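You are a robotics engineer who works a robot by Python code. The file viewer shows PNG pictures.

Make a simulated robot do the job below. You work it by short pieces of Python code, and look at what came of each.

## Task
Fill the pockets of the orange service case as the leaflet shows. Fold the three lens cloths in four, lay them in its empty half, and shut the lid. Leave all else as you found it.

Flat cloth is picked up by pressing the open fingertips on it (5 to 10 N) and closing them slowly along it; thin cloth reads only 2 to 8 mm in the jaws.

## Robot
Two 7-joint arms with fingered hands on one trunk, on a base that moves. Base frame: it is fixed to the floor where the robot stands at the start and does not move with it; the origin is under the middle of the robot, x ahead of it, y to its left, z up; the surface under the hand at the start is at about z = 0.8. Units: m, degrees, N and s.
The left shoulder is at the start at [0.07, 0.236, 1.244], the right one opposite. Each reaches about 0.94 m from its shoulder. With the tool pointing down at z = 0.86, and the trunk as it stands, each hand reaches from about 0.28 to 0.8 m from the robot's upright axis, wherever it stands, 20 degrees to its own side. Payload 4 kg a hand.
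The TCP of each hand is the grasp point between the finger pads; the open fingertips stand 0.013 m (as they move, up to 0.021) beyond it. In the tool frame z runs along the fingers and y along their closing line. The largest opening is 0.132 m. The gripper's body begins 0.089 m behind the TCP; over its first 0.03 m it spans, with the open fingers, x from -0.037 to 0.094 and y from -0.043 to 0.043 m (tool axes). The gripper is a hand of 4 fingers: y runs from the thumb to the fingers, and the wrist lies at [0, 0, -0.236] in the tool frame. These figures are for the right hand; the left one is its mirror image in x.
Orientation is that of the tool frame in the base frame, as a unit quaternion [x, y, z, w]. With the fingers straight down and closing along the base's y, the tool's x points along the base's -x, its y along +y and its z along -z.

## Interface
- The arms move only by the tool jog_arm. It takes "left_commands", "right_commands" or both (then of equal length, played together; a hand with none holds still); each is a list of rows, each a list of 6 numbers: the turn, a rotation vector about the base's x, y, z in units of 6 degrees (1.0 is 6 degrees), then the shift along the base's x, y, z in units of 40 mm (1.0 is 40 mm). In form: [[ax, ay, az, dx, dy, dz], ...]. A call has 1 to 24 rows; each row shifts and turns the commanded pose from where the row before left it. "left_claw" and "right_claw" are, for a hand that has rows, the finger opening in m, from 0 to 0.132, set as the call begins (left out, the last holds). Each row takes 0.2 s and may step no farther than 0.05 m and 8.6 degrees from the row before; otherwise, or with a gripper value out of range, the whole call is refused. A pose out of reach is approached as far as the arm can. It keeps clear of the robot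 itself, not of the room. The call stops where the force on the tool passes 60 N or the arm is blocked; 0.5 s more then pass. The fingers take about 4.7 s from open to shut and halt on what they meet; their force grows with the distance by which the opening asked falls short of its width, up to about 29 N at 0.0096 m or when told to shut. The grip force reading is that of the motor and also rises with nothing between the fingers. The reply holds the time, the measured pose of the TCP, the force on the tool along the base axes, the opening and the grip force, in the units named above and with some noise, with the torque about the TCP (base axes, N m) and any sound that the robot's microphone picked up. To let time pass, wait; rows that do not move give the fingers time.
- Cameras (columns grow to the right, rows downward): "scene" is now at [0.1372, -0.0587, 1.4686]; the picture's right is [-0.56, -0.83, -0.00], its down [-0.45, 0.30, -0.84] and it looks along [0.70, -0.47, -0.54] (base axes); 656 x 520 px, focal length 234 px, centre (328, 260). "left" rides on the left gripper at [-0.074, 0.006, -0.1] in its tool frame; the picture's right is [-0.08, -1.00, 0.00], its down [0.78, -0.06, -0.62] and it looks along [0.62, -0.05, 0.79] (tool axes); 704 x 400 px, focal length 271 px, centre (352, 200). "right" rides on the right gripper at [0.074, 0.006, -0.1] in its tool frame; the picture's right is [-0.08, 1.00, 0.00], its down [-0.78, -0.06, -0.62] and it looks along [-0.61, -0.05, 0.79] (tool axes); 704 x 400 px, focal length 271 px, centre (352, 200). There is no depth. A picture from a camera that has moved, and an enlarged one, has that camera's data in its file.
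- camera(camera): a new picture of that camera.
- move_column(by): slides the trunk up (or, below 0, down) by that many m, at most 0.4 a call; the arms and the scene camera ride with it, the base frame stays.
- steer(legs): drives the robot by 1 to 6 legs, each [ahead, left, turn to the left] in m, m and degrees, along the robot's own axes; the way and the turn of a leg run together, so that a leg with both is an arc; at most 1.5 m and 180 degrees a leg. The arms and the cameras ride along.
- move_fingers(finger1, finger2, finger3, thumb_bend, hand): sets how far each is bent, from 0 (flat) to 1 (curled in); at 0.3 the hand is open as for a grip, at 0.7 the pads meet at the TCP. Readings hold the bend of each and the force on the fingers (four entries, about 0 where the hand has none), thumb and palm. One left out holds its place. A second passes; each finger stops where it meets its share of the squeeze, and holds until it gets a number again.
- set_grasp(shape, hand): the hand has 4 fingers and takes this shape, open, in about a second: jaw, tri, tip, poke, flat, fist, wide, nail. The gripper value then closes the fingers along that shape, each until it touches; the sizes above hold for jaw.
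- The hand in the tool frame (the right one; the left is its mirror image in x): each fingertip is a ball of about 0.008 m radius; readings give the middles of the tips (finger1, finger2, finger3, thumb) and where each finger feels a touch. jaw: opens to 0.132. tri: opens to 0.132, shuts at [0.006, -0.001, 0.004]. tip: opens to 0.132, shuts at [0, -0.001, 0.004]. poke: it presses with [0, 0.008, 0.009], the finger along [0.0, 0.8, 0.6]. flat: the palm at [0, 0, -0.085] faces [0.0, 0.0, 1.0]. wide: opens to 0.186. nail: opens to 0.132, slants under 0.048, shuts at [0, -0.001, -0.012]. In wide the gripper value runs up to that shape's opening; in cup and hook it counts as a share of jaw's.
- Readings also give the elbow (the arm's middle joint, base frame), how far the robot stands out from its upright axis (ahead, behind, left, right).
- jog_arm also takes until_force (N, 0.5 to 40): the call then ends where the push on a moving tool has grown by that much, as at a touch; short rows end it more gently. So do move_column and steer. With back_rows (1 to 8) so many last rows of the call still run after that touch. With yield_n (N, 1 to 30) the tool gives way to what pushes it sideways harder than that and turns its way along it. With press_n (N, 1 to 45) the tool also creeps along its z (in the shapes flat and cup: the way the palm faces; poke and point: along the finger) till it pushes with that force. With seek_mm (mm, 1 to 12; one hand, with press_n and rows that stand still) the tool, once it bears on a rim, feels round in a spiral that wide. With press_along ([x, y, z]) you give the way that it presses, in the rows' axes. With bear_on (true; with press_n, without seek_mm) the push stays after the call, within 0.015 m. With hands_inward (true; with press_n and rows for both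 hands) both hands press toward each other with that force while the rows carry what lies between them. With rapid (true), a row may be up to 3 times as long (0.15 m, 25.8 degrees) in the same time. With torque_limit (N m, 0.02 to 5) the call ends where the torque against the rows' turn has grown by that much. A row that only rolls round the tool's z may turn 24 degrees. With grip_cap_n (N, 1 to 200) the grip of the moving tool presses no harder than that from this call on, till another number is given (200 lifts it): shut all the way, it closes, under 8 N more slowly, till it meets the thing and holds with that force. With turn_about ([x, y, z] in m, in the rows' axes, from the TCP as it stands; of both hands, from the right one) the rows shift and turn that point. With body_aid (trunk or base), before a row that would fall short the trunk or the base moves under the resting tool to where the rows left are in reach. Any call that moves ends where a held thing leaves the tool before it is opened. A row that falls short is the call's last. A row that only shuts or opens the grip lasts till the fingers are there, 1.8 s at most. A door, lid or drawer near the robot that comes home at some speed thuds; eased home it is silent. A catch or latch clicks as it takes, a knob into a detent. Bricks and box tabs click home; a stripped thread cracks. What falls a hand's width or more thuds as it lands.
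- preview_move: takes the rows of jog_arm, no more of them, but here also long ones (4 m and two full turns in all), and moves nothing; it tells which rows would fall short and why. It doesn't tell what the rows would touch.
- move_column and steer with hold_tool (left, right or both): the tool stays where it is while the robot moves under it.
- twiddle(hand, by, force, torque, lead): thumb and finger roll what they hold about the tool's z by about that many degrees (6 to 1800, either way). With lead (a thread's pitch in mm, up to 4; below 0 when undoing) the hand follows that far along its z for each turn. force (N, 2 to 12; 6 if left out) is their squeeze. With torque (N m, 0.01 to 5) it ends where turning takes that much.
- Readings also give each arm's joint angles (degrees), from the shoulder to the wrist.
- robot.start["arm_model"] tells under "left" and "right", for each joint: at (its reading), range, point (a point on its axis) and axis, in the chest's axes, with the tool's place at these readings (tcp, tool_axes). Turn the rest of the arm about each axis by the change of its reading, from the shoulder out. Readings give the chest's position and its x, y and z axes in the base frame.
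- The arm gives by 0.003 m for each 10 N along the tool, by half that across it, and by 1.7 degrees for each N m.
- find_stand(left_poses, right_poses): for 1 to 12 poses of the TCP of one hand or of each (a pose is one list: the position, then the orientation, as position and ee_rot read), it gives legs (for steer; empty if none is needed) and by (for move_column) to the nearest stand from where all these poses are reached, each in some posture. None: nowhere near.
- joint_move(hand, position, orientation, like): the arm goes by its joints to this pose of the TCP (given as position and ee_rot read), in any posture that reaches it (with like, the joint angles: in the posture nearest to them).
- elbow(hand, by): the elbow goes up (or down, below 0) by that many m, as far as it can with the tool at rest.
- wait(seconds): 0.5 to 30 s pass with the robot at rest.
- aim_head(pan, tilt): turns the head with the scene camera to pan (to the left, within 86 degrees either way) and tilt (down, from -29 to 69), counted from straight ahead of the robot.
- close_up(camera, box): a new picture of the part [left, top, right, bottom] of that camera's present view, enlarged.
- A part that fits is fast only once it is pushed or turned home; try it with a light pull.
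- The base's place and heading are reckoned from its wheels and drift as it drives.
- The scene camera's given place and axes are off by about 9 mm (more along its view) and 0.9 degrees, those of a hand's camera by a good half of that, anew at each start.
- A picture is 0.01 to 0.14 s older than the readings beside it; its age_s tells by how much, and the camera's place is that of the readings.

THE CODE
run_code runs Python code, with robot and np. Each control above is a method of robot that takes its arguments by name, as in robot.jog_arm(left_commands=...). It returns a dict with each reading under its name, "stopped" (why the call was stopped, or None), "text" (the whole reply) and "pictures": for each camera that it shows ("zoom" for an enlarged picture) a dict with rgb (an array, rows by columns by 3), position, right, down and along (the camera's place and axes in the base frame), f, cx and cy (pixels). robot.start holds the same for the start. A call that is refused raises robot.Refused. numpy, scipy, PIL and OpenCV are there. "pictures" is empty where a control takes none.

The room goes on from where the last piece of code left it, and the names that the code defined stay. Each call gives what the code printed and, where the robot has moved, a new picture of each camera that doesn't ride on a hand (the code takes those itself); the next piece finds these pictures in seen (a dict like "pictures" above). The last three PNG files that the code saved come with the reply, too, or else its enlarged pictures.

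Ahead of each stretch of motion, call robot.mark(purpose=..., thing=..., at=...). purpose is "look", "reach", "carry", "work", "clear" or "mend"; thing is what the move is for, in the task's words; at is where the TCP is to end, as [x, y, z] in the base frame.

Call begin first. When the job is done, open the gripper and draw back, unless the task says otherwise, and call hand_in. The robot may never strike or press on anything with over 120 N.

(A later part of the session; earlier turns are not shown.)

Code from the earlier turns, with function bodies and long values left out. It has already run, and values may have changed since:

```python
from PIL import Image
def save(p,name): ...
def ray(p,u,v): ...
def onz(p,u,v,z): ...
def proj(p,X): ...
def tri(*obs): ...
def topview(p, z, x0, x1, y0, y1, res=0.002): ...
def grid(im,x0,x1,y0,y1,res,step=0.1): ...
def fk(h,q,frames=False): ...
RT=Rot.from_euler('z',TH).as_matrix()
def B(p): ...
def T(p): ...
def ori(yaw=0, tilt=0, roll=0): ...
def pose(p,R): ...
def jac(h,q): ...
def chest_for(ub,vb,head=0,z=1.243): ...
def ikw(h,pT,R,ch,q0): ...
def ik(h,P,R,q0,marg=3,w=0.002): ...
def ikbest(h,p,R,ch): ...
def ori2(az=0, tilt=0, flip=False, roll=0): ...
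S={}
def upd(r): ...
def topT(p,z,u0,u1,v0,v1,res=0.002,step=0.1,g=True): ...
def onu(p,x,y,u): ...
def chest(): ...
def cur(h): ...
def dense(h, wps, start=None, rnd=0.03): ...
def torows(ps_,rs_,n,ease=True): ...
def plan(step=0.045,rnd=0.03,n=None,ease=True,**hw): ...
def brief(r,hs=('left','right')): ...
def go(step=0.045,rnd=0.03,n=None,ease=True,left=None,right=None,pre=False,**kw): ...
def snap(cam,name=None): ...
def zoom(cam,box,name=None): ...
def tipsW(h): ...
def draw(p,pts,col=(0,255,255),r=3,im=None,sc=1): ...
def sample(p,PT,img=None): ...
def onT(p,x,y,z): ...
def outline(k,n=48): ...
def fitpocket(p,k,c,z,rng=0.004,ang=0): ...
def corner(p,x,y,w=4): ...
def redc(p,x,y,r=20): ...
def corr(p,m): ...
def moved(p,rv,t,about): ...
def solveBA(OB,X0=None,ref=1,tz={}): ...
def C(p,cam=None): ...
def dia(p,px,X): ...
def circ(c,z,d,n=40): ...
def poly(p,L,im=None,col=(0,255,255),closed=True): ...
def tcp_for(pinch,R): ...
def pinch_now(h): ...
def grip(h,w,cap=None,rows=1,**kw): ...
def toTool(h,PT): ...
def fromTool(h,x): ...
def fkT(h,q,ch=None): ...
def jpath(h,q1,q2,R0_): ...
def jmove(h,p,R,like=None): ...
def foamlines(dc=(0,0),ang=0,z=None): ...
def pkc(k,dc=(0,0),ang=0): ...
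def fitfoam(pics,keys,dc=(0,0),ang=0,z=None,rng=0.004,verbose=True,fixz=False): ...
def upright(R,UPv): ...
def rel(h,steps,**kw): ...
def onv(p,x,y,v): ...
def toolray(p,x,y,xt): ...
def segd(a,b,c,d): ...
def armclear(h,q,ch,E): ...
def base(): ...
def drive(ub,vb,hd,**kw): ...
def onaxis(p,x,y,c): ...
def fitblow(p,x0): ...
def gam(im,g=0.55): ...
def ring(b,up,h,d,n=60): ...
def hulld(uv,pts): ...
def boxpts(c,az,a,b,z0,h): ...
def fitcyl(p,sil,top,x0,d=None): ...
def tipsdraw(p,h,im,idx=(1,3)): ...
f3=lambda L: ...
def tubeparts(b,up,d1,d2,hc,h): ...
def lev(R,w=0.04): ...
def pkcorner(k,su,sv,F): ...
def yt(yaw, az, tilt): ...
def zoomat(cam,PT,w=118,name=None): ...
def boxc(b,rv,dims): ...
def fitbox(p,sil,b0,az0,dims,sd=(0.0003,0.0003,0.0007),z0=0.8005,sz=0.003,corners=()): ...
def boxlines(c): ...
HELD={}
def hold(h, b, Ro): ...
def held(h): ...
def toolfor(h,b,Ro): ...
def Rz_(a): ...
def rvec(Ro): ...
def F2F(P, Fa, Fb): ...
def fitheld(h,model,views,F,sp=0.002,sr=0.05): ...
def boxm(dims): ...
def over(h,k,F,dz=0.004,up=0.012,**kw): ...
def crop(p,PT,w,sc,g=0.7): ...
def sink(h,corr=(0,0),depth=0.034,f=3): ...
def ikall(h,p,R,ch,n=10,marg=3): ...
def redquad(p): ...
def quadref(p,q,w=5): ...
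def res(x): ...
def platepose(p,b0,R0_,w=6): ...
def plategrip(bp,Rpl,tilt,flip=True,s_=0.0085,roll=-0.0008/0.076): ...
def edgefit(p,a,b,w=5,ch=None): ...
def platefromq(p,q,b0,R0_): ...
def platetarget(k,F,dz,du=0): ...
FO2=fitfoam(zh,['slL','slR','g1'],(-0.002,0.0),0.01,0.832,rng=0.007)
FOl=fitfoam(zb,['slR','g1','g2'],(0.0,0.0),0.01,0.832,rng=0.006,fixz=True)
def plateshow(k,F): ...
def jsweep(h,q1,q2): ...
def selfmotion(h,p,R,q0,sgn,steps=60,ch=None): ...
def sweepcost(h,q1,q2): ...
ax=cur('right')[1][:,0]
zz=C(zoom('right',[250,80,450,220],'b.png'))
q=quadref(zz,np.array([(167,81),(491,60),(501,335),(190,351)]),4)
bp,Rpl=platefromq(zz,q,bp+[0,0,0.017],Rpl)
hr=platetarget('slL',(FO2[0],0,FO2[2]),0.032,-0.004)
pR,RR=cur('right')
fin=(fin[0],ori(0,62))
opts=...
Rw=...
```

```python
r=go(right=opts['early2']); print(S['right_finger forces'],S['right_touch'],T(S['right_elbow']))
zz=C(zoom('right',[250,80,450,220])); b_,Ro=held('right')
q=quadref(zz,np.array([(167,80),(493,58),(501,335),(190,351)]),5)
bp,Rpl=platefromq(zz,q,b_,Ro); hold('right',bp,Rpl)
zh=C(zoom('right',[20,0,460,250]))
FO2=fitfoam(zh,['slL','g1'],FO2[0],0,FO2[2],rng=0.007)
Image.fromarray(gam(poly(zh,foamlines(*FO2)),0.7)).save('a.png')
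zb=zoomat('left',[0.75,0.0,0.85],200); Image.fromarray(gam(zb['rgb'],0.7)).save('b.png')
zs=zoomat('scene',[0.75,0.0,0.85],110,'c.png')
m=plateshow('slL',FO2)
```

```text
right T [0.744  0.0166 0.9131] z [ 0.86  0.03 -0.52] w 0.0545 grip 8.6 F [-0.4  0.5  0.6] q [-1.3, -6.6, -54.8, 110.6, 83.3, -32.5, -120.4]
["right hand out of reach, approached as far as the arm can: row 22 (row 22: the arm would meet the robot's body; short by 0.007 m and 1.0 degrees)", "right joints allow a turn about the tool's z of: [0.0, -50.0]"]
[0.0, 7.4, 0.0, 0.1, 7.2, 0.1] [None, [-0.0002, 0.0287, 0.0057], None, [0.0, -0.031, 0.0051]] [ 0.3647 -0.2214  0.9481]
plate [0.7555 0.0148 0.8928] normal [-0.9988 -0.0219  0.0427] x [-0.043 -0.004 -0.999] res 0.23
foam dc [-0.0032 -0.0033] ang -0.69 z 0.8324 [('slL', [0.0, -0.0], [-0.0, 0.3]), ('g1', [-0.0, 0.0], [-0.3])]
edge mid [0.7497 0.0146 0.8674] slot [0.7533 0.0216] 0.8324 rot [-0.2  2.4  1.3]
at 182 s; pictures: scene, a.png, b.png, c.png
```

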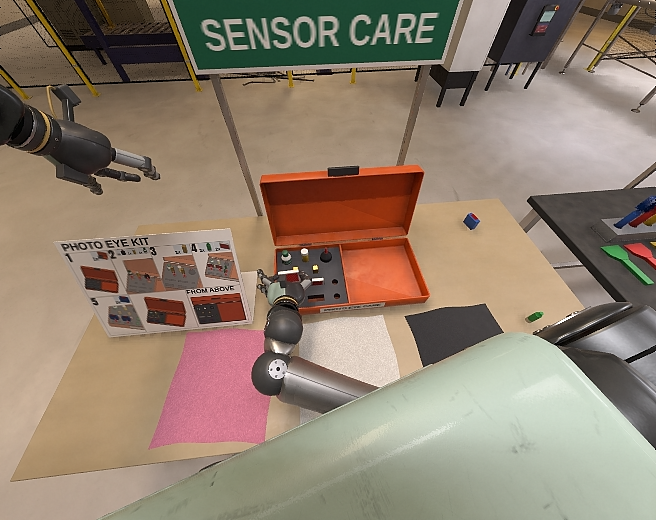

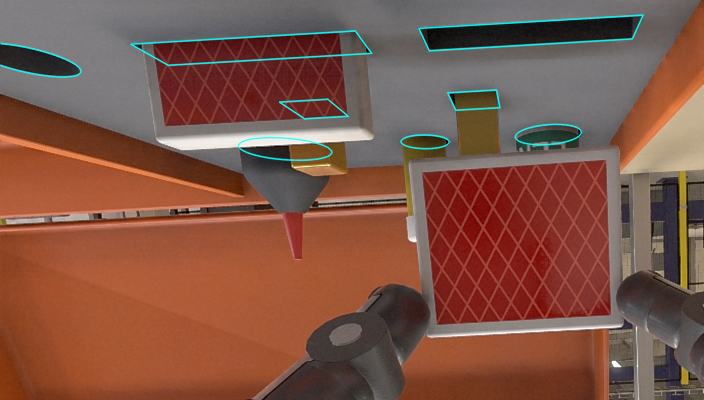

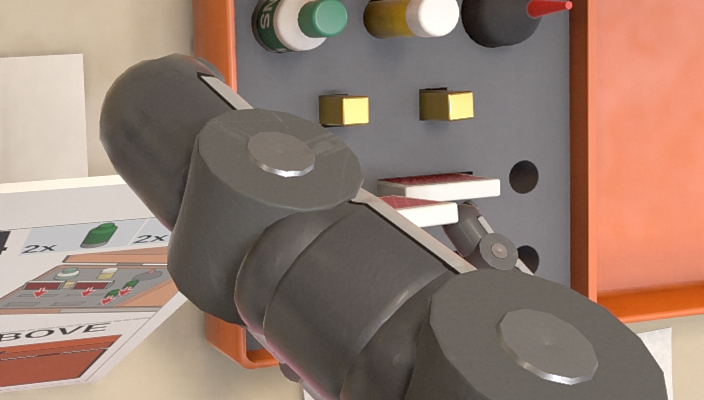

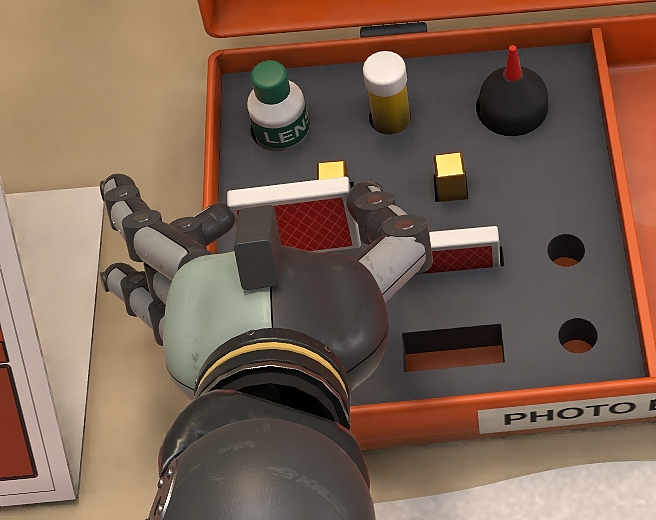

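```python
tg,Rq=platetarget('slL',FO2,0.005); print(tg,T(Rq[:,2]))
Rw=[(tg+[0,-0.001,0.012],Rq),(tg,Rq)]
rows=plan(step=0.014,rnd=0.008,right=Rw+[(tg-[0,0,0.017],Rq)]); t=robot.preview_move(**rows)['text']; print(t)
if 'every row' in t:
    r=go(right=Rw,step=0.014,rnd=0.008); m=plateshow('slL',FO2)
    zh=C(zoom('right',[250,60,450,174])); Image.fromarray(gam(zh['rgb'],0.7)).save('a.png')
    zb=zoomat('left',m,118); Image.fromarray(gam(zb['rgb'],0.7)).save('b.png')
    zs=zoomat('scene',[0.75,0.0,0.85],110,'c.png')
```

```text
[0.7458 0.0237 0.8828] [ 0.8773  0.001  -0.4799]
every row is in reach
right fingertips at the last pose, as now bent (base frame): [[0.728, -0.149, 0.845], [0.724, -0.203, 0.863], [0.749, -0.165, 0.884], [0.699, -0.27, 0.864]]
right T [0.7452 0.0226 0.8821] z [ 0.88  0.   -0.48] w 0.0545 grip 7.7 F [-0.   0.4  0.6] q [-2.9, -6.5, -54.4, 103.5, 78.3, -27.5, -110.5]
["right joints allow a turn about the tool's z of: [0.0, -60.0]"]
edge mid [0.7527 0.0206 0.8367] slot [0.7533 0.0216] 0.8324 rot [ 0.   0.  -0.6]
at 183 s; pictures: scene, a.png, b.png, c.png
```

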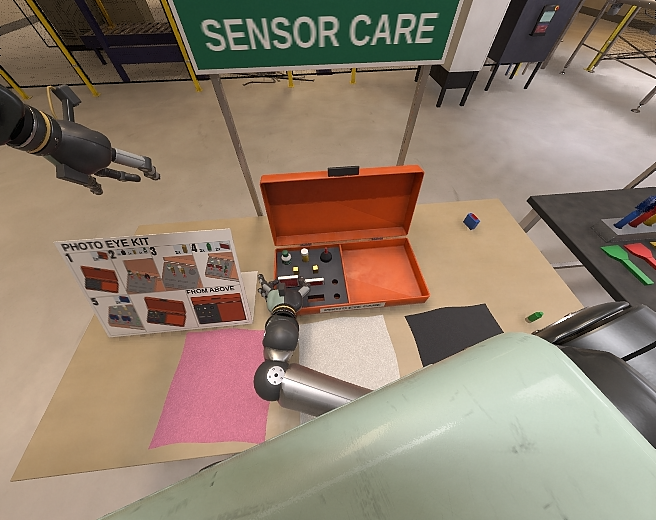

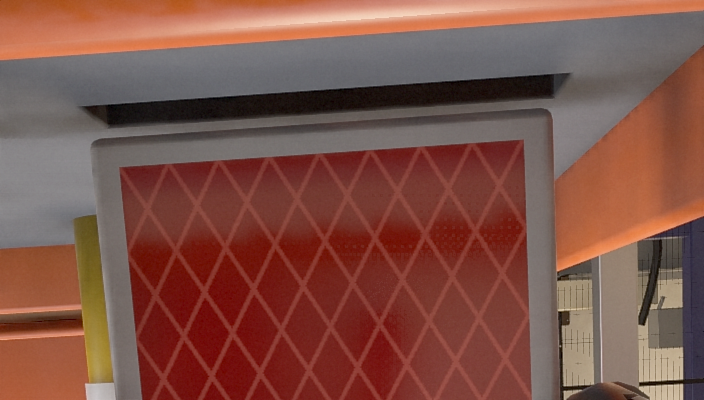

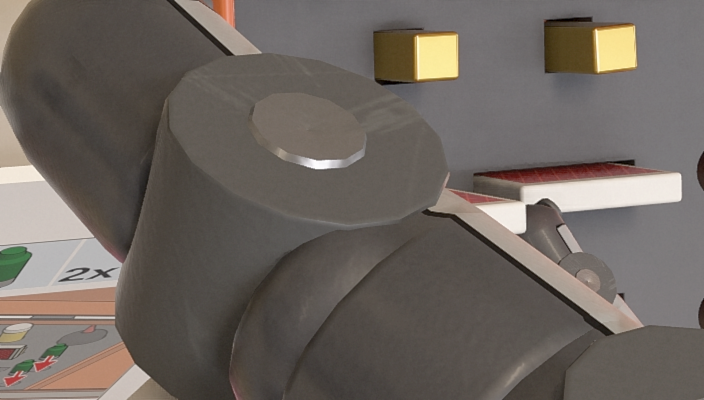

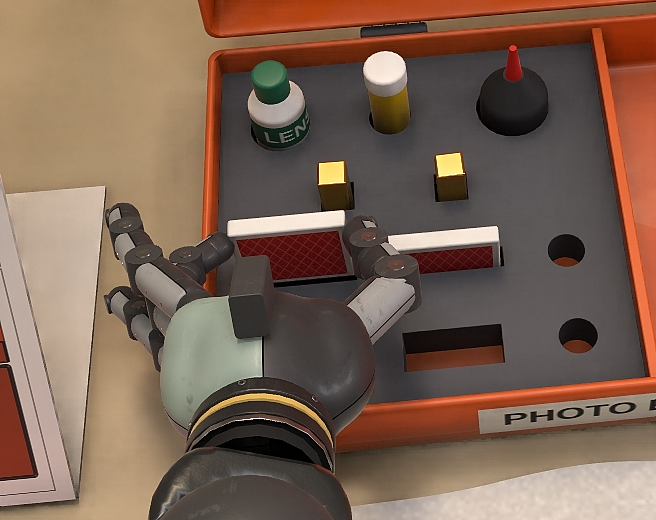

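```python
d=sink('right',(0.0003,0.0008),depth=0.0155,f=2); m=plateshow('slL',FO2); print(S['right_finger forces'],S['right_touch'])
zh=C(zoom('right',[250,60,450,174])); Image.fromarray(gam(zh['rgb'],0.7)).save('a.png')
```

```text
right T [0.7455 0.0238 0.8672] z [ 0.88  0.   -0.48] w 0.0545 grip 7.7 F [-0.3  0.3  0.6] q [-4.2, -6.9, -52.8, 101.4, 75.2, -26.0, -107.9]
["right joints allow a turn about the tool's z of: [0.0, -60.0]"]
sank 0.0149 base z [0.7578 0.0217 0.8474]
edge mid [0.753  0.0218 0.8218] slot [0.7533 0.0216] 0.8324 rot [ 0.   0.1 -0.6]
[0.0, 7.5, 0.0, 0.1, 7.3, 0.0] [None, [0.0003, 0.0301, 0.0064], None, [-0.0006, -0.0313, 0.0052]]
at 185 s; pictures: scene, a.png
```

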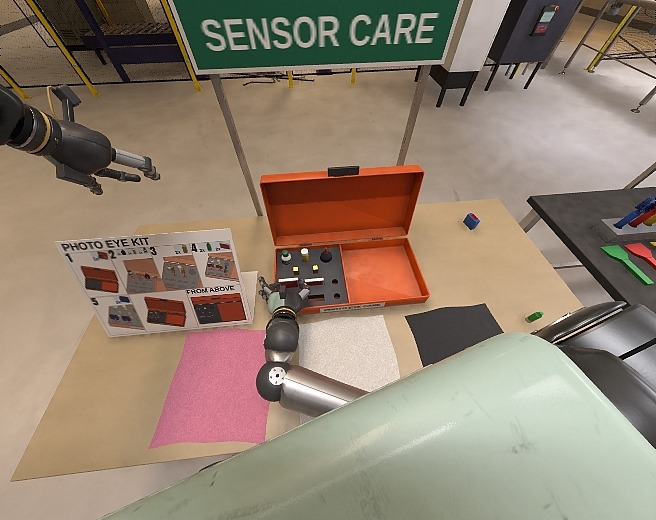

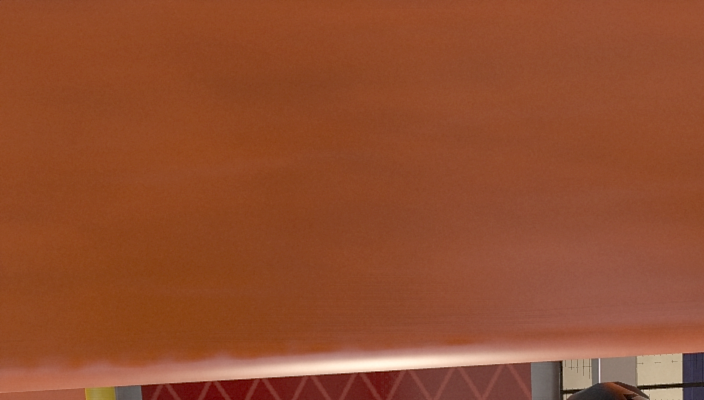

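```python
robot.mark(purpose='clear',thing='second reflector',at=list(B([0.745,-0.12,0.955])))
r=upd(robot.jog_arm(right_commands=[[0]*6]*4,right_claw=0.064)); brief(r,['right']); print(S['right_finger forces'])
zs=zoomat('scene',[0.75,0.0,0.85],110,'c.png')
pR,RR=cur('right'); p_=np.array([0.745,-0.12,0.955]); R_=yt(8,2,62)
Rw=[(pR+[0,-0.003,0.028],RR),([0.745,-0.03,0.925],RR),(p_,R_)]
go(right=Rw,pre=True)
q1=np.array([-18.4,1.3,-38.6,135.4,67.3,-34.7,-132.3]); res_=[]
for pt in ([0.66,-0.64,0.96],[0.62,-0.68,0.95],[0.72,-0.6,1.0]):
    for yw in (60,100,120):
        for az,tl in ((0,50),(-20,40),(-40,30),(-60,25)):
            for q2 in ikall('right',pt,yt(yw,az,tl),chest()):
                c=sweepcost('right',q1,q2); res_.append((pt,yw,az,tl,q2.round(0),np.round(c,2)))
res_=[x for x in res_ if x[5][0]>0.88 and x[5][1]<0.89 and x[5][2]<0.10 and x[4][0]>30]; res_.sort(key=lambda x:x[5][3]-abs(x[0][1]))
for x in res_[:10]: print(x)
```

```text
right T [0.7457 0.0238 0.8674] z [ 0.88  0.   -0.48] w 0.0644 grip 0.2 F [-0.3  0.2  0.9] q [-4.2, -6.9, -52.8, 101.4, 75.2, -26.1, -107.9]
["right joints allow a turn about the tool's z of: [0.0, -60.0]"]
[0.1, 0.1, 0.1, 0.0, 0.0, 0.1]
6 rows; every row is in reach
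right fingertips at the last pose, as now bent (base frame): [[0.666, -0.264, 0.931], [0.674, -0.331, 0.949], [0.687, -0.267, 0.971], [0.652, -0.409, 0.957]]
([0.72, -0.6, 1.0], 120, 0, 50, array([  70.,  133., -106.,  125.,   -7.,   -6., -122.]), array([0.89, 0.84, 0.06, 0.81]))
([0.72, -0.6, 1.0], 60, 0, 50, array([  73.,  134., -107.,  125.,   -9.,   -6.,  -63.]), array([0.9 , 0.85, 0.07, 0.82]))
([0.72, -0.6, 1.0], 100, 0, 50, array([  73.,  134., -107.,  125.,   -9.,   -6., -103.]), array([0.9 , 0.85, 0.06, 0.82]))
([0.72, -0.6, 1.0], 120, 0, 50, array([  75.,  134., -107.,  125.,  -10.,   -6., -123.]), array([0.9 , 0.85, 0.06, 0.83]))
([0.72, -0.6, 1.0], 100, 0, 50, array([  77.,  135., -108.,  125.,  -12.,   -6., -104.]), array([0.91, 0.85, 0.07, 0.84]))
([0.72, -0.6, 1.0], 120, 0, 50, array([  77.,  135., -108.,  125.,  -12.,   -6., -124.]), array([0.9 , 0.85, 0.06, 0.84]))
([0.72, -0.6, 1.0], 60, 0, 50, array([  79.,  135., -108.,  124.,  -14.,   -6.,  -65.]), array([0.91, 0.86, 0.08, 0.85]))
([0.72, -0.6, 1.0], 100, 0, 50, array([  79.,  135., -108.,  124.,  -14.,   -6., -105.]), array([0.91, 0.86, 0.07, 0.85]))
([0.72, -0.6, 1.0], 60, 0, 50, array([  82.,  136., -108.,  124.,  -17.,   -6.,  -66.]), array([0.92, 0.86, 0.08, 0.86]))
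([0.72, -0.6, 1.0], 100, -20, 40, array([ 67., 127., -92., 130., -31., -25., -91.]), array([0.89, 0.83, 0.07, 0.86]))
at 187 s; pictures: scene, c.png
```

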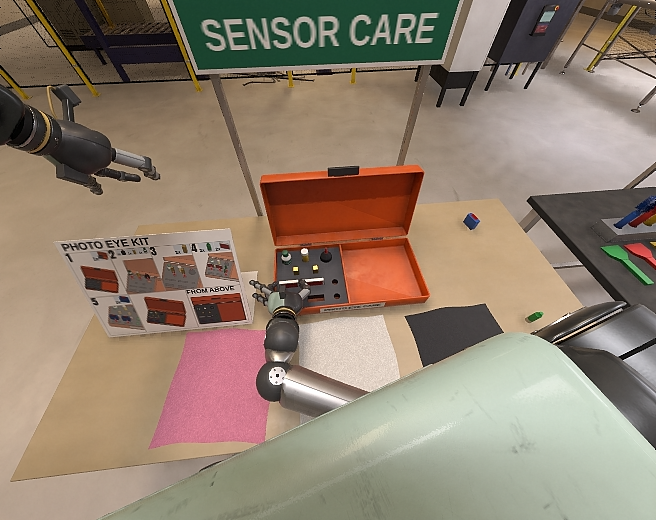

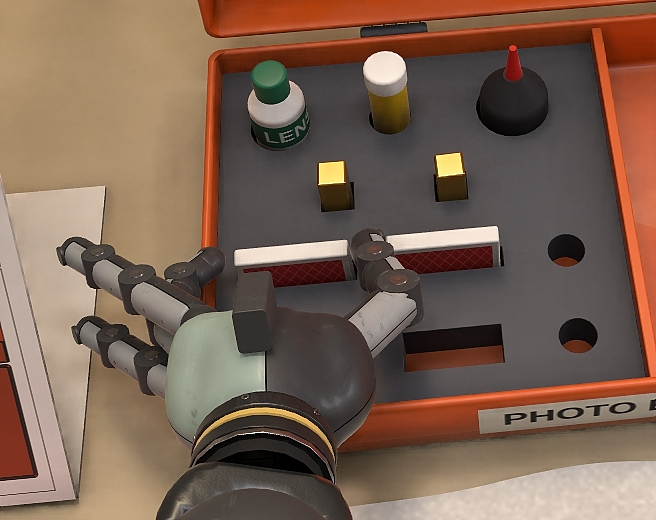

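```python
r=go(right=Rw)
robot.mark(purpose='reach',thing='first green part',at=list(B([0.575,-0.70,0.85])))
r=jmove('right',[0.72,-0.6,1.0],yt(110,-10,46),[68,131,-100,127,-18,-15,-108])
Rg=lev(ori2(-60,25,True),0.034)
Rw=[([0.61,-0.69,0.93],ori2(-55,28,True)),(tcp_for([0.575,-0.699,0.885],Rg),Rg)]
rows=plan(right=Rw); t=robot.preview_move(**rows)['text']; print(t)
if 'every row' in t:
    r=go(right=Rw,right_claw=0.034)
    za=zoomat('right',[0.575,-0.70,0.835],118,'a.png'); zs=zoomat('scene',[0.575,-0.70,0.835],110,'b.png')
```

```text
right T [ 0.7454 -0.1197  0.9559] z [ 0.89  0.03 -0.46] w 0.0644 grip 0.1 F [-0.4  0.6  0.7] q [-17.9, 1.6, -39.1, 135.3, 67.8, -34.8, -132.1]
["right joints allow a turn about the tool's z of: [130.0, -40.0]"]
right T [ 0.7206 -0.5998  1.    ] z [ 0.71 -0.13 -0.7 ] w 0.0644 grip 0.1 F [0.  0.  0.7] q [65.5, 131.8, -100.4, 129.7, -12.2, -17.9, -109.3]
every row is in reach
right fingertips at the last pose, as now bent (base frame): [[0.201, -0.883, 0.914], [0.26, -0.86, 0.887], [0.195, -0.842, 0.895], [0.341, -0.847, 0.884]]
right T [ 0.572  -0.6977  0.8897] z [ 0.17 -0.39 -0.9 ] w 0.0336 grip 0.1 F [ 0.4 -0.1  0.5] q [48.0, 122.3, -98.1, 120.6, -35.1, -26.5, -109.7]
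["right joints allow a turn about the tool's z of: [300.0, -70.0]"]
at 197 s; pictures: scene, a.png, b.png
```

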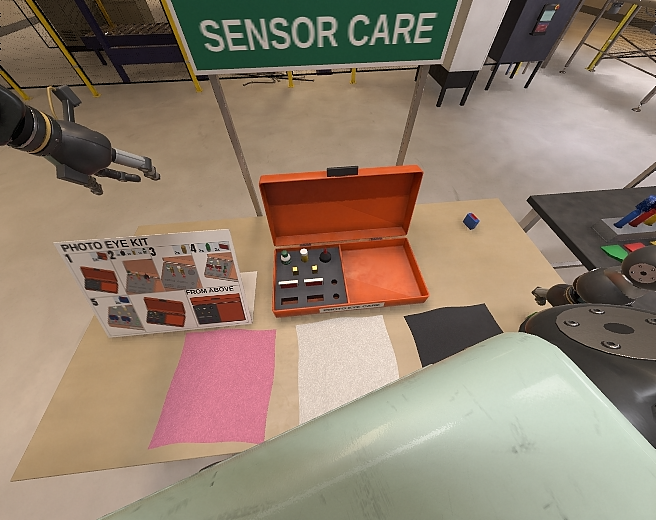

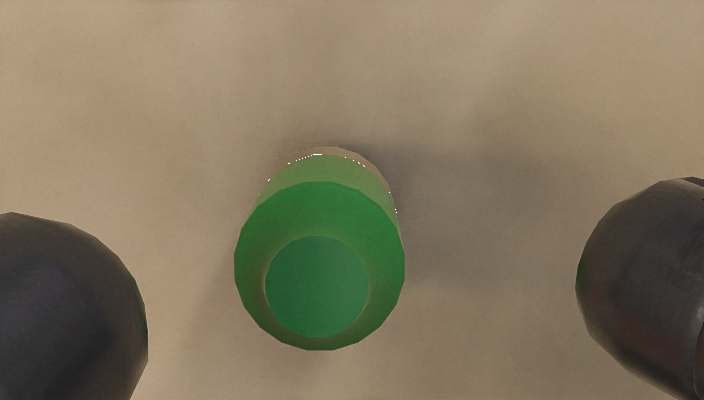

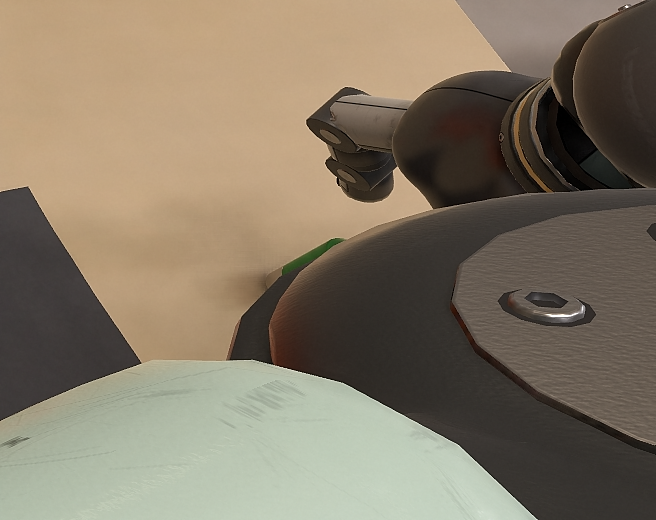

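```python
def greenfit(p,ctr,px,nub,base_top):
    for z in (0.843,0.846,0.849):
        X=onT(p,*ctr,z); print(z,X,round(dia(p,px,B(X)),4),onaxis(p,*nub,X).round(4),proj(p,circ(X,0.8005,0.0168))[:,1].min().round(1),base_top)
    return onT(p,*ctr,0.8455)
X=greenfit(za,(319.5,266),171,(316.5,287),146)
tg=tcp_for([X[0],X[1],0.8365],Rg)
r=go(right=[(tg+[0,0,0.02],Rg),(tg,Rg)],step=0.015,rnd=0.008,right_claw=0.028)
za=C(zoom('right',[270,130,430,221])); Image.fromarray(tipsdraw(za,'right',poly(za,[circ(X,0.8455,0.0173),circ(X,0.8005,0.0168),circ(X,0.8565,0.0098)]))).save('a.png')
```

```text
0.843 [ 0.5762 -0.6935  0.843 ] 0.0182 [ 0.5762 -0.6935  0.8557] 149.8 146
0.846 [ 0.5763 -0.6939  0.846 ] 0.0179 [ 0.5763 -0.694   0.8584] 146.0 146
0.849 [ 0.5765 -0.6944  0.849 ] 0.0176 [ 0.5764 -0.6945  0.8612] 142.2 146
right T [ 0.5755 -0.6931  0.8405] z [ 0.16 -0.39 -0.91] w 0.0284 grip 0.2 F [0.3 0.1 0.6] q [48.4, 115.0, -104.2, 116.1, -30.1, -29.5, -109.6]
["right joints allow a turn about the tool's z of: [310.0, -70.0]"]
at 199 s; pictures: scene, a.png
```

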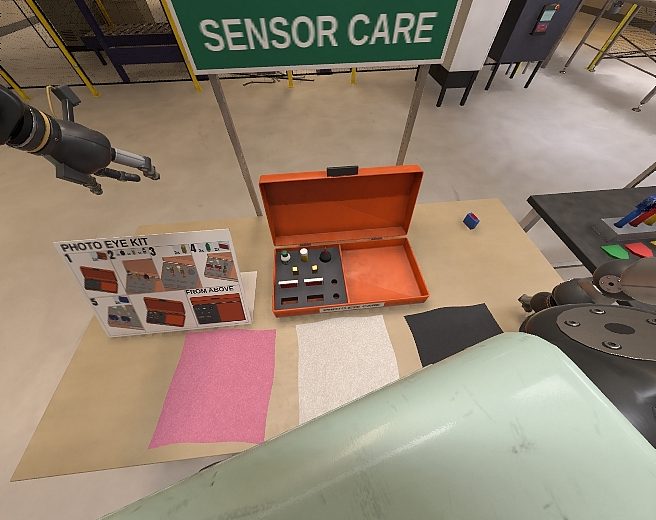

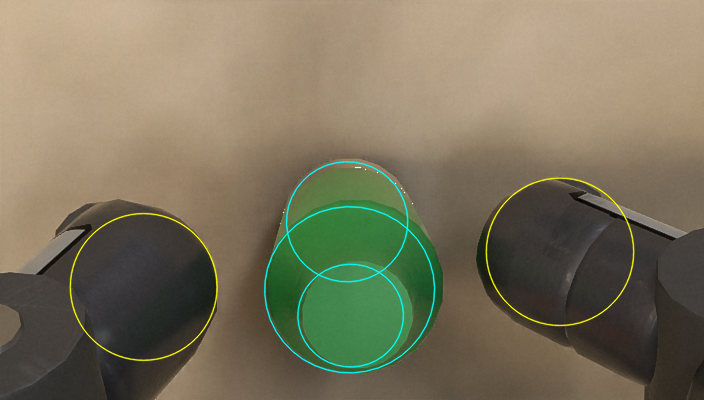

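```python
r=grip('right',0.006,cap=9)
zg=C(zoom('right',[270,130,430,221],'b.png'))
hold('right',np.array([X[0]+0.0001,X[1]-0.0005,0.8005]),np.eye(3))
robot.mark(purpose='carry',thing='first green part',at=list(B([0.752,-0.123,0.855])))
pR,RR=cur('right'); hr=toolfor('right',[0.733,-0.127,0.865],Rz_(72))
Rw=[(pR+[0,0,0.05],RR),([0.70,-0.60,0.92],ori2(-35,25,True)),([0.76,-0.38,0.92],ori2(-5,22,True)),([0.74,-0.2,0.915],ori2(10,25,True)),hr]
rows=plan(right=Rw); t=robot.preview_move(**rows)['text']; print(t)
if 'every row' in t:
    r=go(right=Rw)
    zh=C(zoom('right',[130,70,570,320])); save(zh,'a.png'); za=C(zoom('right',[270,130,430,221],'b.png'))
    zb=zoomat('left',[0.74,-0.12,0.86],118); Image.fromarray(gam(zb['rgb'],0.7)).save('c.png')
```

```text
right T [ 0.5754 -0.693   0.8406] z [ 0.16 -0.39 -0.91] w 0.0142 grip 8.9 F [0.3 0.1 0.7] q [48.4, 115.1, -104.2, 116.2, -30.1, -29.4, -109.6]
["right joints allow a turn about the tool's z of: [310.0, -70.0]"]
[0.1, 8.4, 0.0, 0.0, 8.5, 0.0] [[0.0236, 0.0893, -0.0014], [0.0002, 0.013, 0.0049], [-0.0229, 0.0953, -0.0051], [0.0007, -0.0175, 0.0031]]
every row is in reach
right fingertips at the last pose, as now bent (base frame): [[0.649, -0.461, 0.92], [0.644, -0.383, 0.901], [0.606, -0.46, 0.904], [0.648, -0.354, 0.901]]
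right T [ 0.7315 -0.128   0.9042] z [ 0.42  0.03 -0.91] w 0.0136 grip 8.5 F [-0.2  0.3  0.4] q [86.8, 37.2, -106.9, 129.4, -83.0, -38.3, -82.3]
["right joints allow a turn about the tool's z of: [250.0, -90.0]"]
at 205 s; pictures: scene, a.png, b.png, c.png
```

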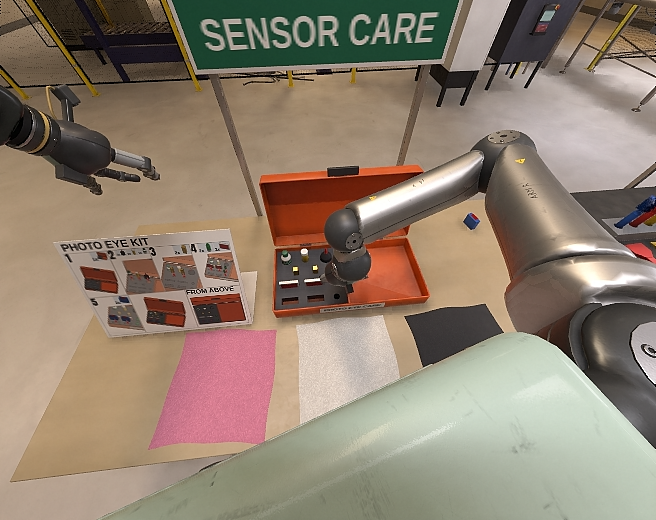

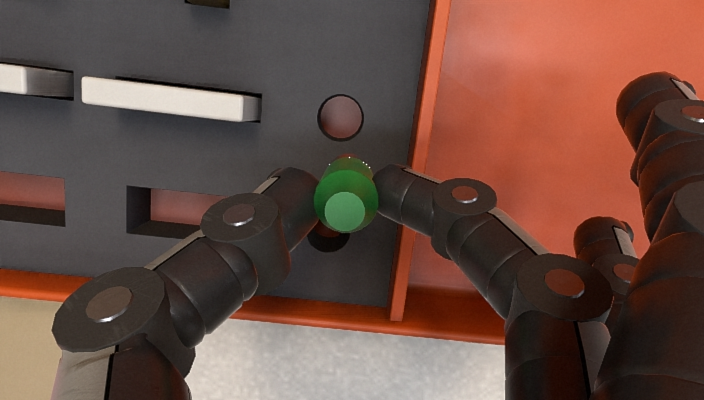

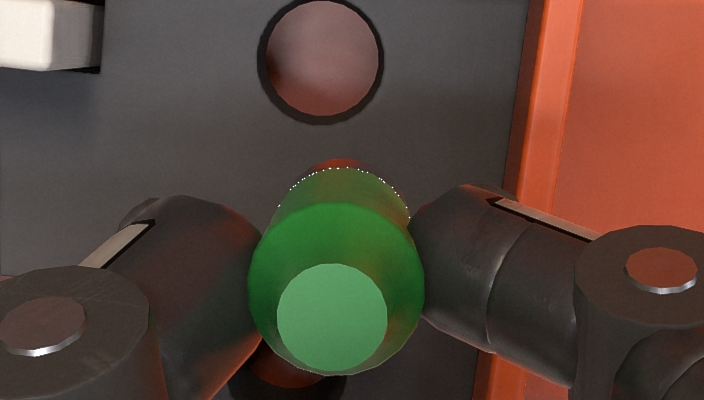

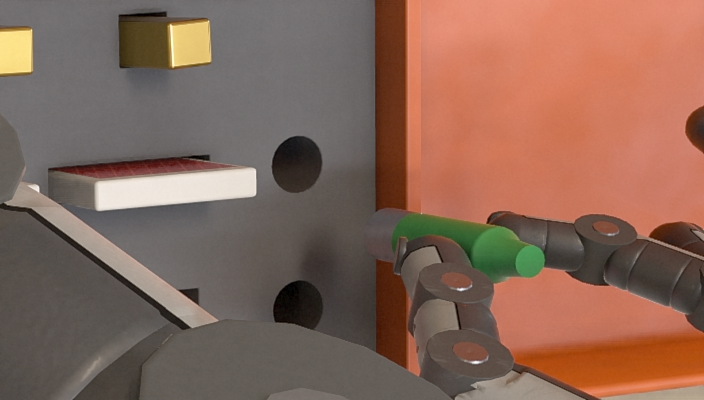

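```python
def greenm(b,R): 
    up=R[:,2]; return [np.vstack([ring(b,up,0.0115,.018),ring(b,up,0.0455,.018)]),ring(b,up,0.058,.0101),ring(b,up,0,.0168)]
FO=fitfoam([zh,za],['g1','g2','reR','reL'],(-0.003,-0.003),0.005,0.833,rng=0.005)
FOl=fitfoam(zb,['g1','g2'],*FOl,fixz=True)
b_,Ro=fitheld('right',greenm,[(za,FO,{0:[(248,285),(260,335),(300,369),(336,376),(385,362),(415,325),(424,285),(279,206),(305,178),(342,168),(380,179),(409,215)],1:[(277,318),(332,263),(387,318),(332,373)],2:[(342,158),(320,163),(363,162)]},1.5),(zb,FOl,{1:[(516,260),(531,243),(545,260),(530,277)],0:[(440,217),(480,223)]},0.7)],FO,sp=0.0015,sr=0.04)
def overround(k,F,dz=0.004,up=0.012):
    b,R=held('right'); Rq=upright(cur('right')[1],HELD['right'][1][:,2]); tg=np.r_[pkc(k,*F[:2]),F[2]+dz]-T(Rq@HELD['right'][0])
    r=go(right=[(tg+[0,0,up],Rq),(tg,Rq)],step=0.014,rnd=0.008); b,R=held('right'); print('held',b.round(4),R[:,2].round(3),'pocket',pkc(k,*F[:2]).round(4)); return b
b_=overround('g1',FO)
za=C(zoom('right',[290,130,408,197])); Image.fromarray(gam(za['rgb'],0.7)).save('a.png')
zb=zoomat('left',b_,118); Image.fromarray(gam(zb['rgb'],0.7)).save('b.png')
```

```text
foam dc [-0.0022  0.0001] ang 0.28 z 0.8358 [('g1', [-0.0, 0.0], [-0.1]), ('g1', [0.0, -0.0], [-0.2])]
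foam dc [-0.0048 -0.002 ] ang 0.01 z 0.832 [('g1', [0.0, -0.0], [-0.1])]
held [ 0.7327 -0.1265  0.8664] was [ 0.733  -0.1273  0.8641] rot [-0.5  0.9 71.9] [-1.8 -0.7 -0.6 -0.9 -0.6 -2.  -1.2 -1.1 -1.6 -1.8 -1.2  0.  -0.7  0.2 -1.3 -0.2  2.1  1.5  1.6 -1.1  0.6  1.3  0.7 -2.6 -1.9 -0.1  1.   1.5 -0.5  0.1 -0. ]
right T [ 0.7522 -0.1219  0.878 ] z [ 0.43  0.05 -0.9 ] w 0.0136 grip 9.4 F [-0.5  0.5  0.5] q [89.6, 36.4, -115.0, 124.1, -71.0, -39.8, -89.6]
["right joints allow a turn about the tool's z of: [260.0, -90.0]"]
held [ 0.7537 -0.1198  0.8403] [-0.004 -0.     1.   ] pocket [ 0.753  -0.1206]
at 206 s; pictures: scene, a.png, b.png
```

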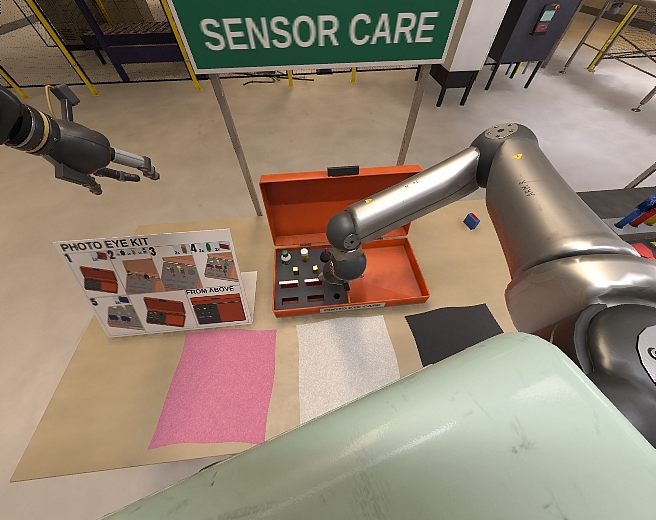

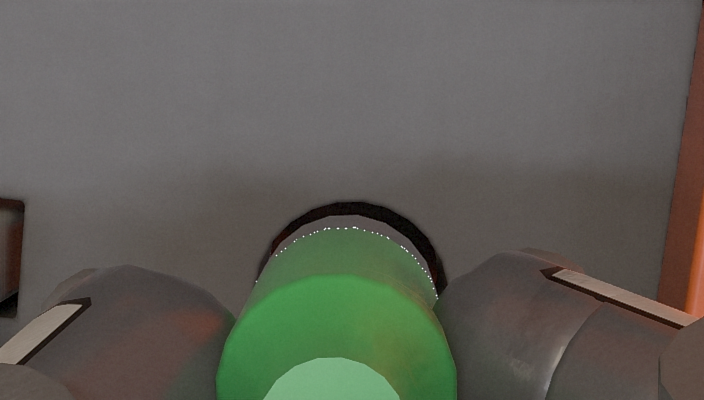

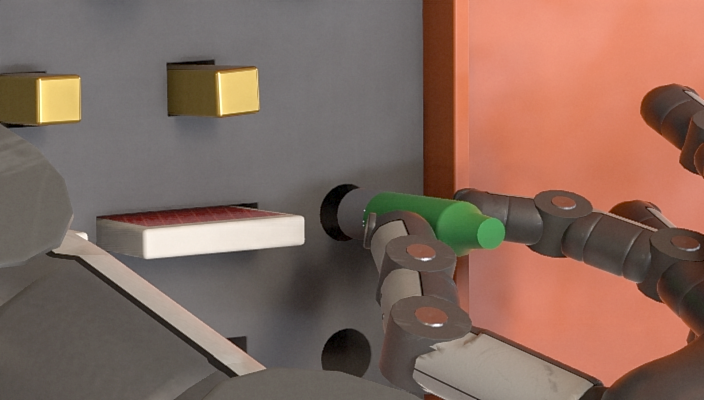

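```python
d=sink('right',(-0.0006,-0.0003),depth=0.022,f=2.5); print(S['right_finger forces'])
if d>0.016:
    robot.mark(purpose='clear',thing='first green part',at=list(B([0.75,-0.125,0.90])))
    r=grip('right',0.025)
zb=zoomat('left',b_,118); Image.fromarray(gam(zb['rgb'],0.7)).save('b.png')
pR,RR=cur('right'); Rg=lev(ori2(-80,22,True),0.034)
Rw=[(pR+[0,0,0.04],RR),([0.75,-0.22,0.92],ori2(5,22,True)),([0.73,-0.42,0.91],ori2(-20,20,True)),([0.58,-0.60,0.91],ori2(-60,20,True)),(tcp_for([0.445,-0.622,0.88],Rg),Rg)]
go(right=Rw,pre=True)
```

```text
right T [ 0.7512 -0.1223  0.8555] z [ 0.43  0.05 -0.9 ] w 0.0136 grip 8.7 F [-0.3  0.3  0.4] q [86.7, 36.2, -116.0, 121.8, -67.9, -42.2, -92.5]
["right joints allow a turn about the tool's z of: [270.0, -90.0]"]
sank 0.0225 base z [ 0.7527 -0.1202  0.8178]
[0.1, 8.2, 0.0, 0.0, 8.2, 0.0]
right T [ 0.7512 -0.1227  0.8558] z [ 0.43  0.05 -0.9 ] w 0.0249 grip 0.0 F [-0.3  0.4  0.5] q [86.7, 36.3, -116.0, 121.9, -67.9, -42.3, -92.5]
["right joints allow a turn about the tool's z of: [270.0, -90.0]"]
[0.0, 0.0, 0.0, 0.0, 0.1, 0.1] [[0.0228, 0.099, -0.0093], [0.0, 0.0198, 0.0052], [-0.023, 0.0962, -0.0073], [-0.0004, -0.0218, 0.0035]]
18 rows; every row is in reach
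right fingertips at the last pose, as now bent (base frame): [[0.104, -0.733, 0.908], [0.185, -0.733, 0.881], [0.112, -0.691, 0.891], [0.226, -0.74, 0.88]]
at 209 s; pictures: scene, b.png
```

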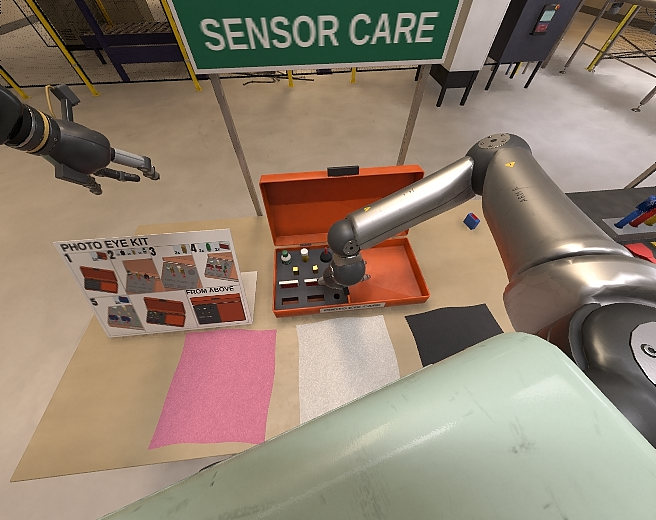

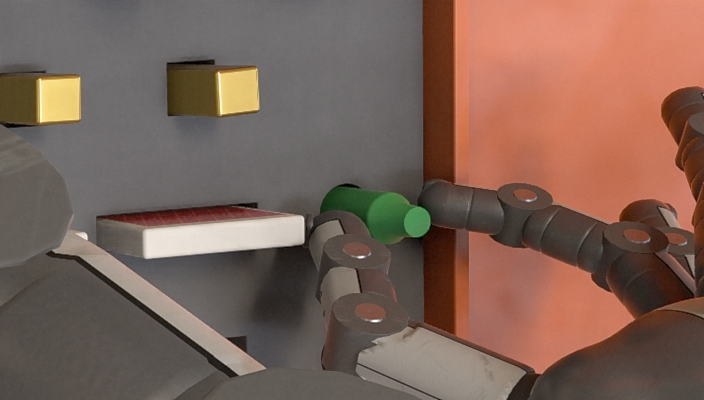

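```python
robot.mark(purpose='reach',thing='second green part',at=list(B([0.445,-0.62,0.84])))
Rw[-1]=(tcp_for([0.446,-0.619,0.885],Rg),Rg)
r=go(right=Rw,right_claw=0.03)
za=zoomat('right',[0.446,-0.619,0.835],118,'a.png')
```

```text
right T [ 0.4452 -0.6171  0.889 ] z [ 0.01 -0.38 -0.93] w 0.029 grip 0.1 F [0.3 0.1 0.3] q [74.0, 137.2, -114.9, 137.6, -58.6, -38.9, -90.5]
["right joints allow a turn about the tool's z of: [260.0, -80.0]"]
at 214 s; pictures: scene, a.png
```

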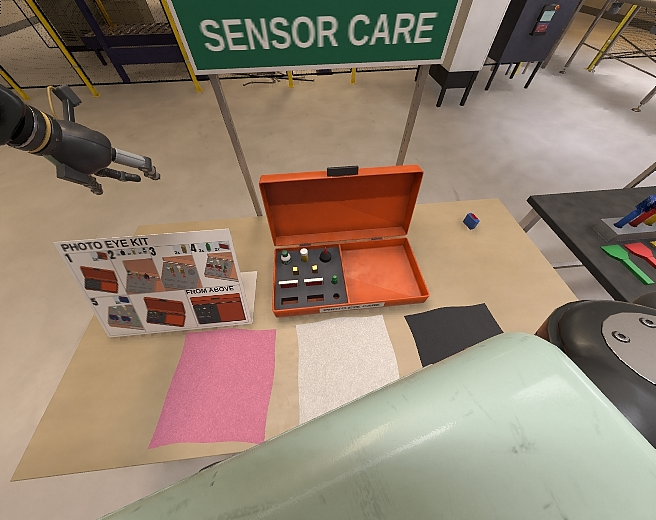

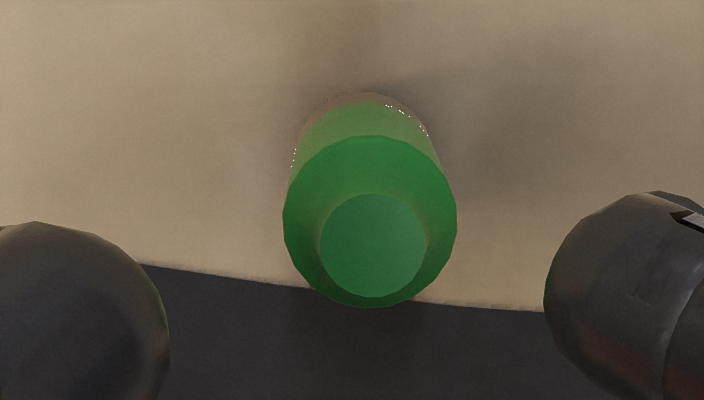

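```python
X=greenfit(za,(369.5,221.5),175,(373,246),93); X=onT(za,369.5,221.5,0.847)
tg=tcp_for([X[0],X[1],0.8378],Rg)
r=go(right=[(tg+[0,0,0.02],Rg),(tg,Rg)],step=0.015,rnd=0.008,right_claw=0.028)
za=C(zoom('right',[270,135,430,226])); Image.fromarray(tipsdraw(za,'right',poly(za,[circ(X,0.847,0.018),circ(X,0.8015,0.0168),circ(X,0.8595,0.0101)]))).save('a.png')
```

```text
0.843 [ 0.4445 -0.6188  0.843 ] 0.0184 [ 0.4444 -0.6189  0.8561] 97.3 93
0.846 [ 0.4446 -0.6194  0.846 ] 0.0181 [ 0.4445 -0.6194  0.8589] 92.9 93
0.849 [ 0.4447 -0.6199  0.849 ] 0.0178 [ 0.4445 -0.62    0.8617] 88.6 93
right T [ 0.4434 -0.6193  0.8422] z [ 0.01 -0.37 -0.93] w 0.0275 grip 0.0 F [0.3 0.1 0.5] q [73.7, 131.3, -125.0, 131.9, -46.2, -42.0, -94.6]
["right joints allow a turn about the tool's z of: [270.0, -80.0]"]
at 215 s; pictures: scene, a.png
```

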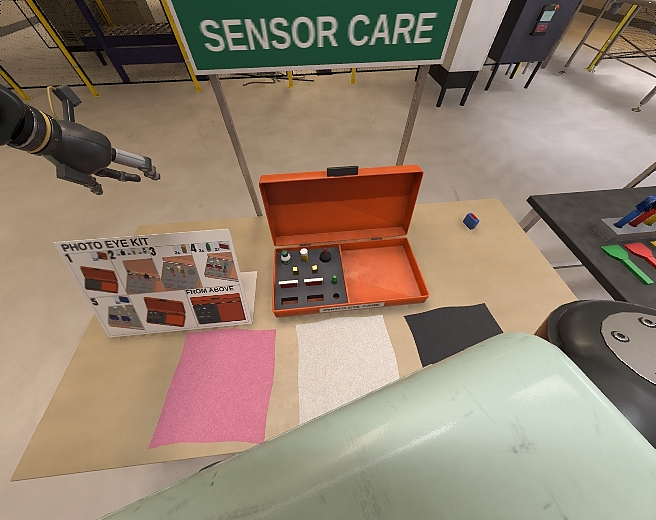

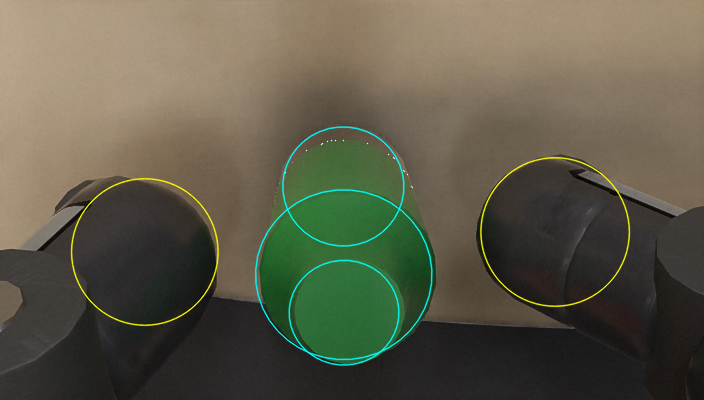

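```python
r=grip('right',0.006,cap=9)
hold('right',np.array([X[0]-0.0002,X[1]+0.0002,0.8015]),np.eye(3))
robot.mark(purpose='carry',thing='second green part',at=list(B([0.70,-0.121,0.855])))
pR,RR=cur('right'); hr=toolfor('right',[0.685,-0.127,0.857],Rz_(95))
Rw=[(pR+[0,0,0.05],RR),([0.60,-0.59,0.91],ori2(-55,20,True)),([0.72,-0.42,0.91],ori2(-15,15,True)),([0.705,-0.22,0.905],ori2(12,20,True)),hr]
rows=plan(right=Rw); t=robot.preview_move(**rows)['text']; print(t)
if 'every row' in t:
    r=go(right=Rw)
    zh=C(zoom('right',[130,70,570,320])); save(zh,'a.png'); za=C(zoom('right',[270,120,450,222],'b.png'))
    zb=zoomat('left',[0.70,-0.12,0.86],118); Image.fromarray(gam(zb['rgb'],0.7)).save('c.png')
```

```text
right T [ 0.4433 -0.6191  0.8423] z [ 0.01 -0.37 -0.93] w 0.0145 grip 9.0 F [ 0.2 -0.   0.6] q [73.7, 131.3, -125.0, 131.9, -46.2, -42.0, -94.6]
["right joints allow a turn about the tool's z of: [270.0, -80.0]"]
[0.0, 8.4, 0.1, 0.0, 8.3, 0.1] [[0.0229, 0.095, -0.0061], [-0.0006, 0.0142, 0.0047], [-0.0219, 0.0933, -0.0054], [-0.0004, -0.0164, 0.0031]]
every row is in reach
right fingertips at the last pose, as now bent (base frame): [[0.609, -0.449, 0.915], [0.6, -0.368, 0.894], [0.567, -0.444, 0.898], [0.603, -0.338, 0.894]]
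right T [ 0.6842 -0.1266  0.8978] z [ 0.37  0.04 -0.93] w 0.0139 grip 8.9 F [-0.1  0.4  0.4] q [94.6, 31.1, -118.3, 135.1, -76.9, -35.9, -75.1]
["right joints allow a turn about the tool's z of: [250.0, -100.0]"]
at 220 s; pictures: scene, a.png, b.png, c.png
```

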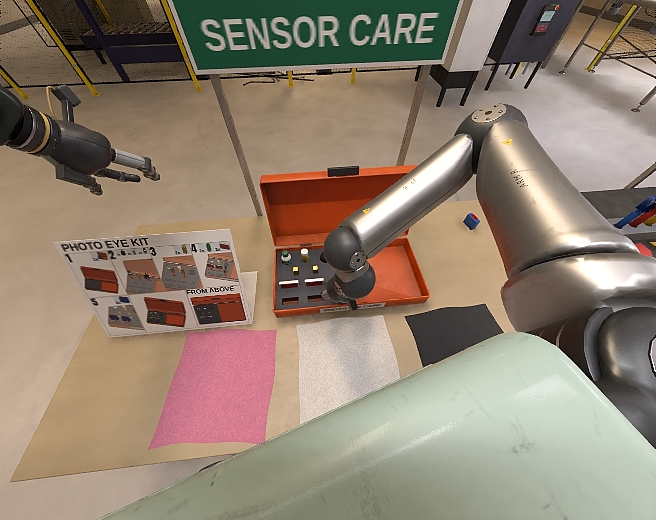

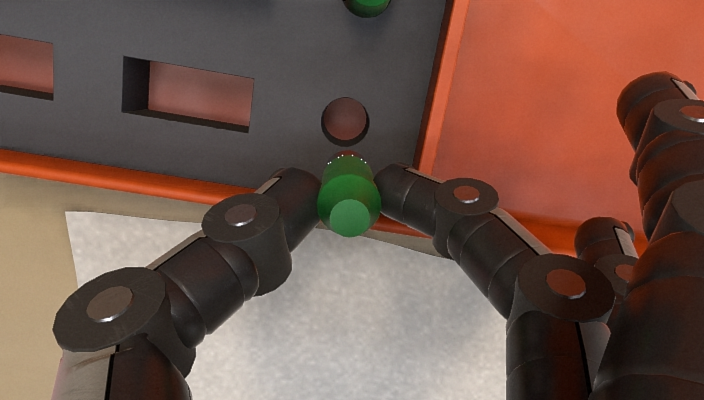

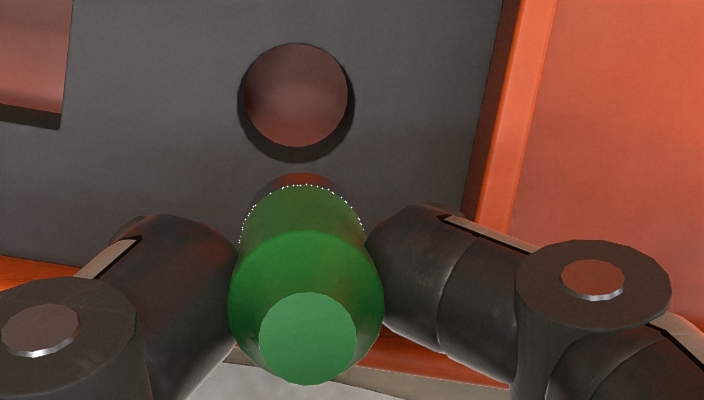

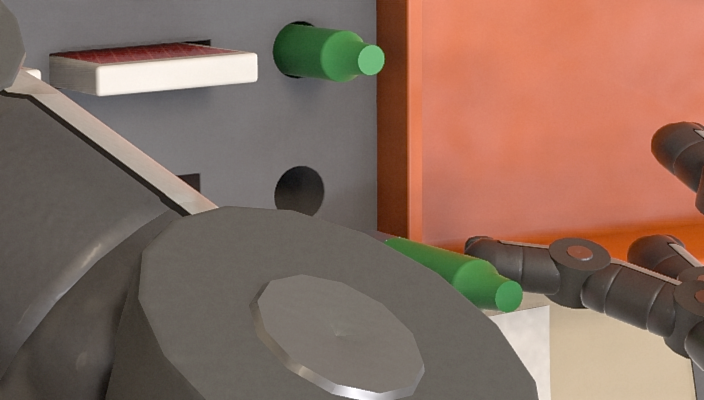

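```python
FO=fitfoam([zh,za],['g2','reR'],*FO)
b_,Ro=fitheld('right',greenm,[(za,FO,{0:[(227,305),(238,348),(262,372),(350,368),(374,343),(384,305),(239,240),(262,199),(303,185),(345,199),(364,232)],1:[(259,338),(307,292),(356,338),(307,385)],2:[(303,172),(280,177),(326,177)]},1.5)],FO,sp=0.001,sr=0.04)
b_=overround('g2',FO)
za=C(zoom('right',[290,130,408,197])); Image.fromarray(gam(za['rgb'],0.7)).save('a.png')
zb=zoomat('left',b_,118); Image.fromarray(gam(zb['rgb'],0.7)).save('b.png')
```

```text
foam dc [-0.0024 -0.0008] ang 0.33 z 0.8346 [('g2', [-0.0, -0.0], [0.1]), ('reR', [-0.0, 0.0], [0.1, 0.2]), ('g2', [0.0, 0.0], [0.0])]
held [ 0.6848 -0.1252  0.8575] was [ 0.6845 -0.1254  0.857 ] rot [ 0.3 -0.5 95.1] [-0.2  1.   1.6  0.   0.2  0.   0.4 -1.2 -2.1 -0.3 -0.1 -0.7  0.8  0.1 -1.   1.2  0.8  1.5  0.4 -0.1  0.5  0.2  0.1  0. ]
right T [ 0.7021 -0.1229  0.8792] z [ 0.37  0.04 -0.93] w 0.0139 grip 8.9 F [-0.   0.4  0.5] q [95.6, 30.2, -122.5, 130.4, -70.4, -35.9, -80.7]
["right joints allow a turn about the tool's z of: [250.0, -90.0]"]
held [ 0.7026 -0.1218  0.8389] [0. 0. 1.] pocket [ 0.7013 -0.1215]
at 221 s; pictures: scene, a.png, b.png
```

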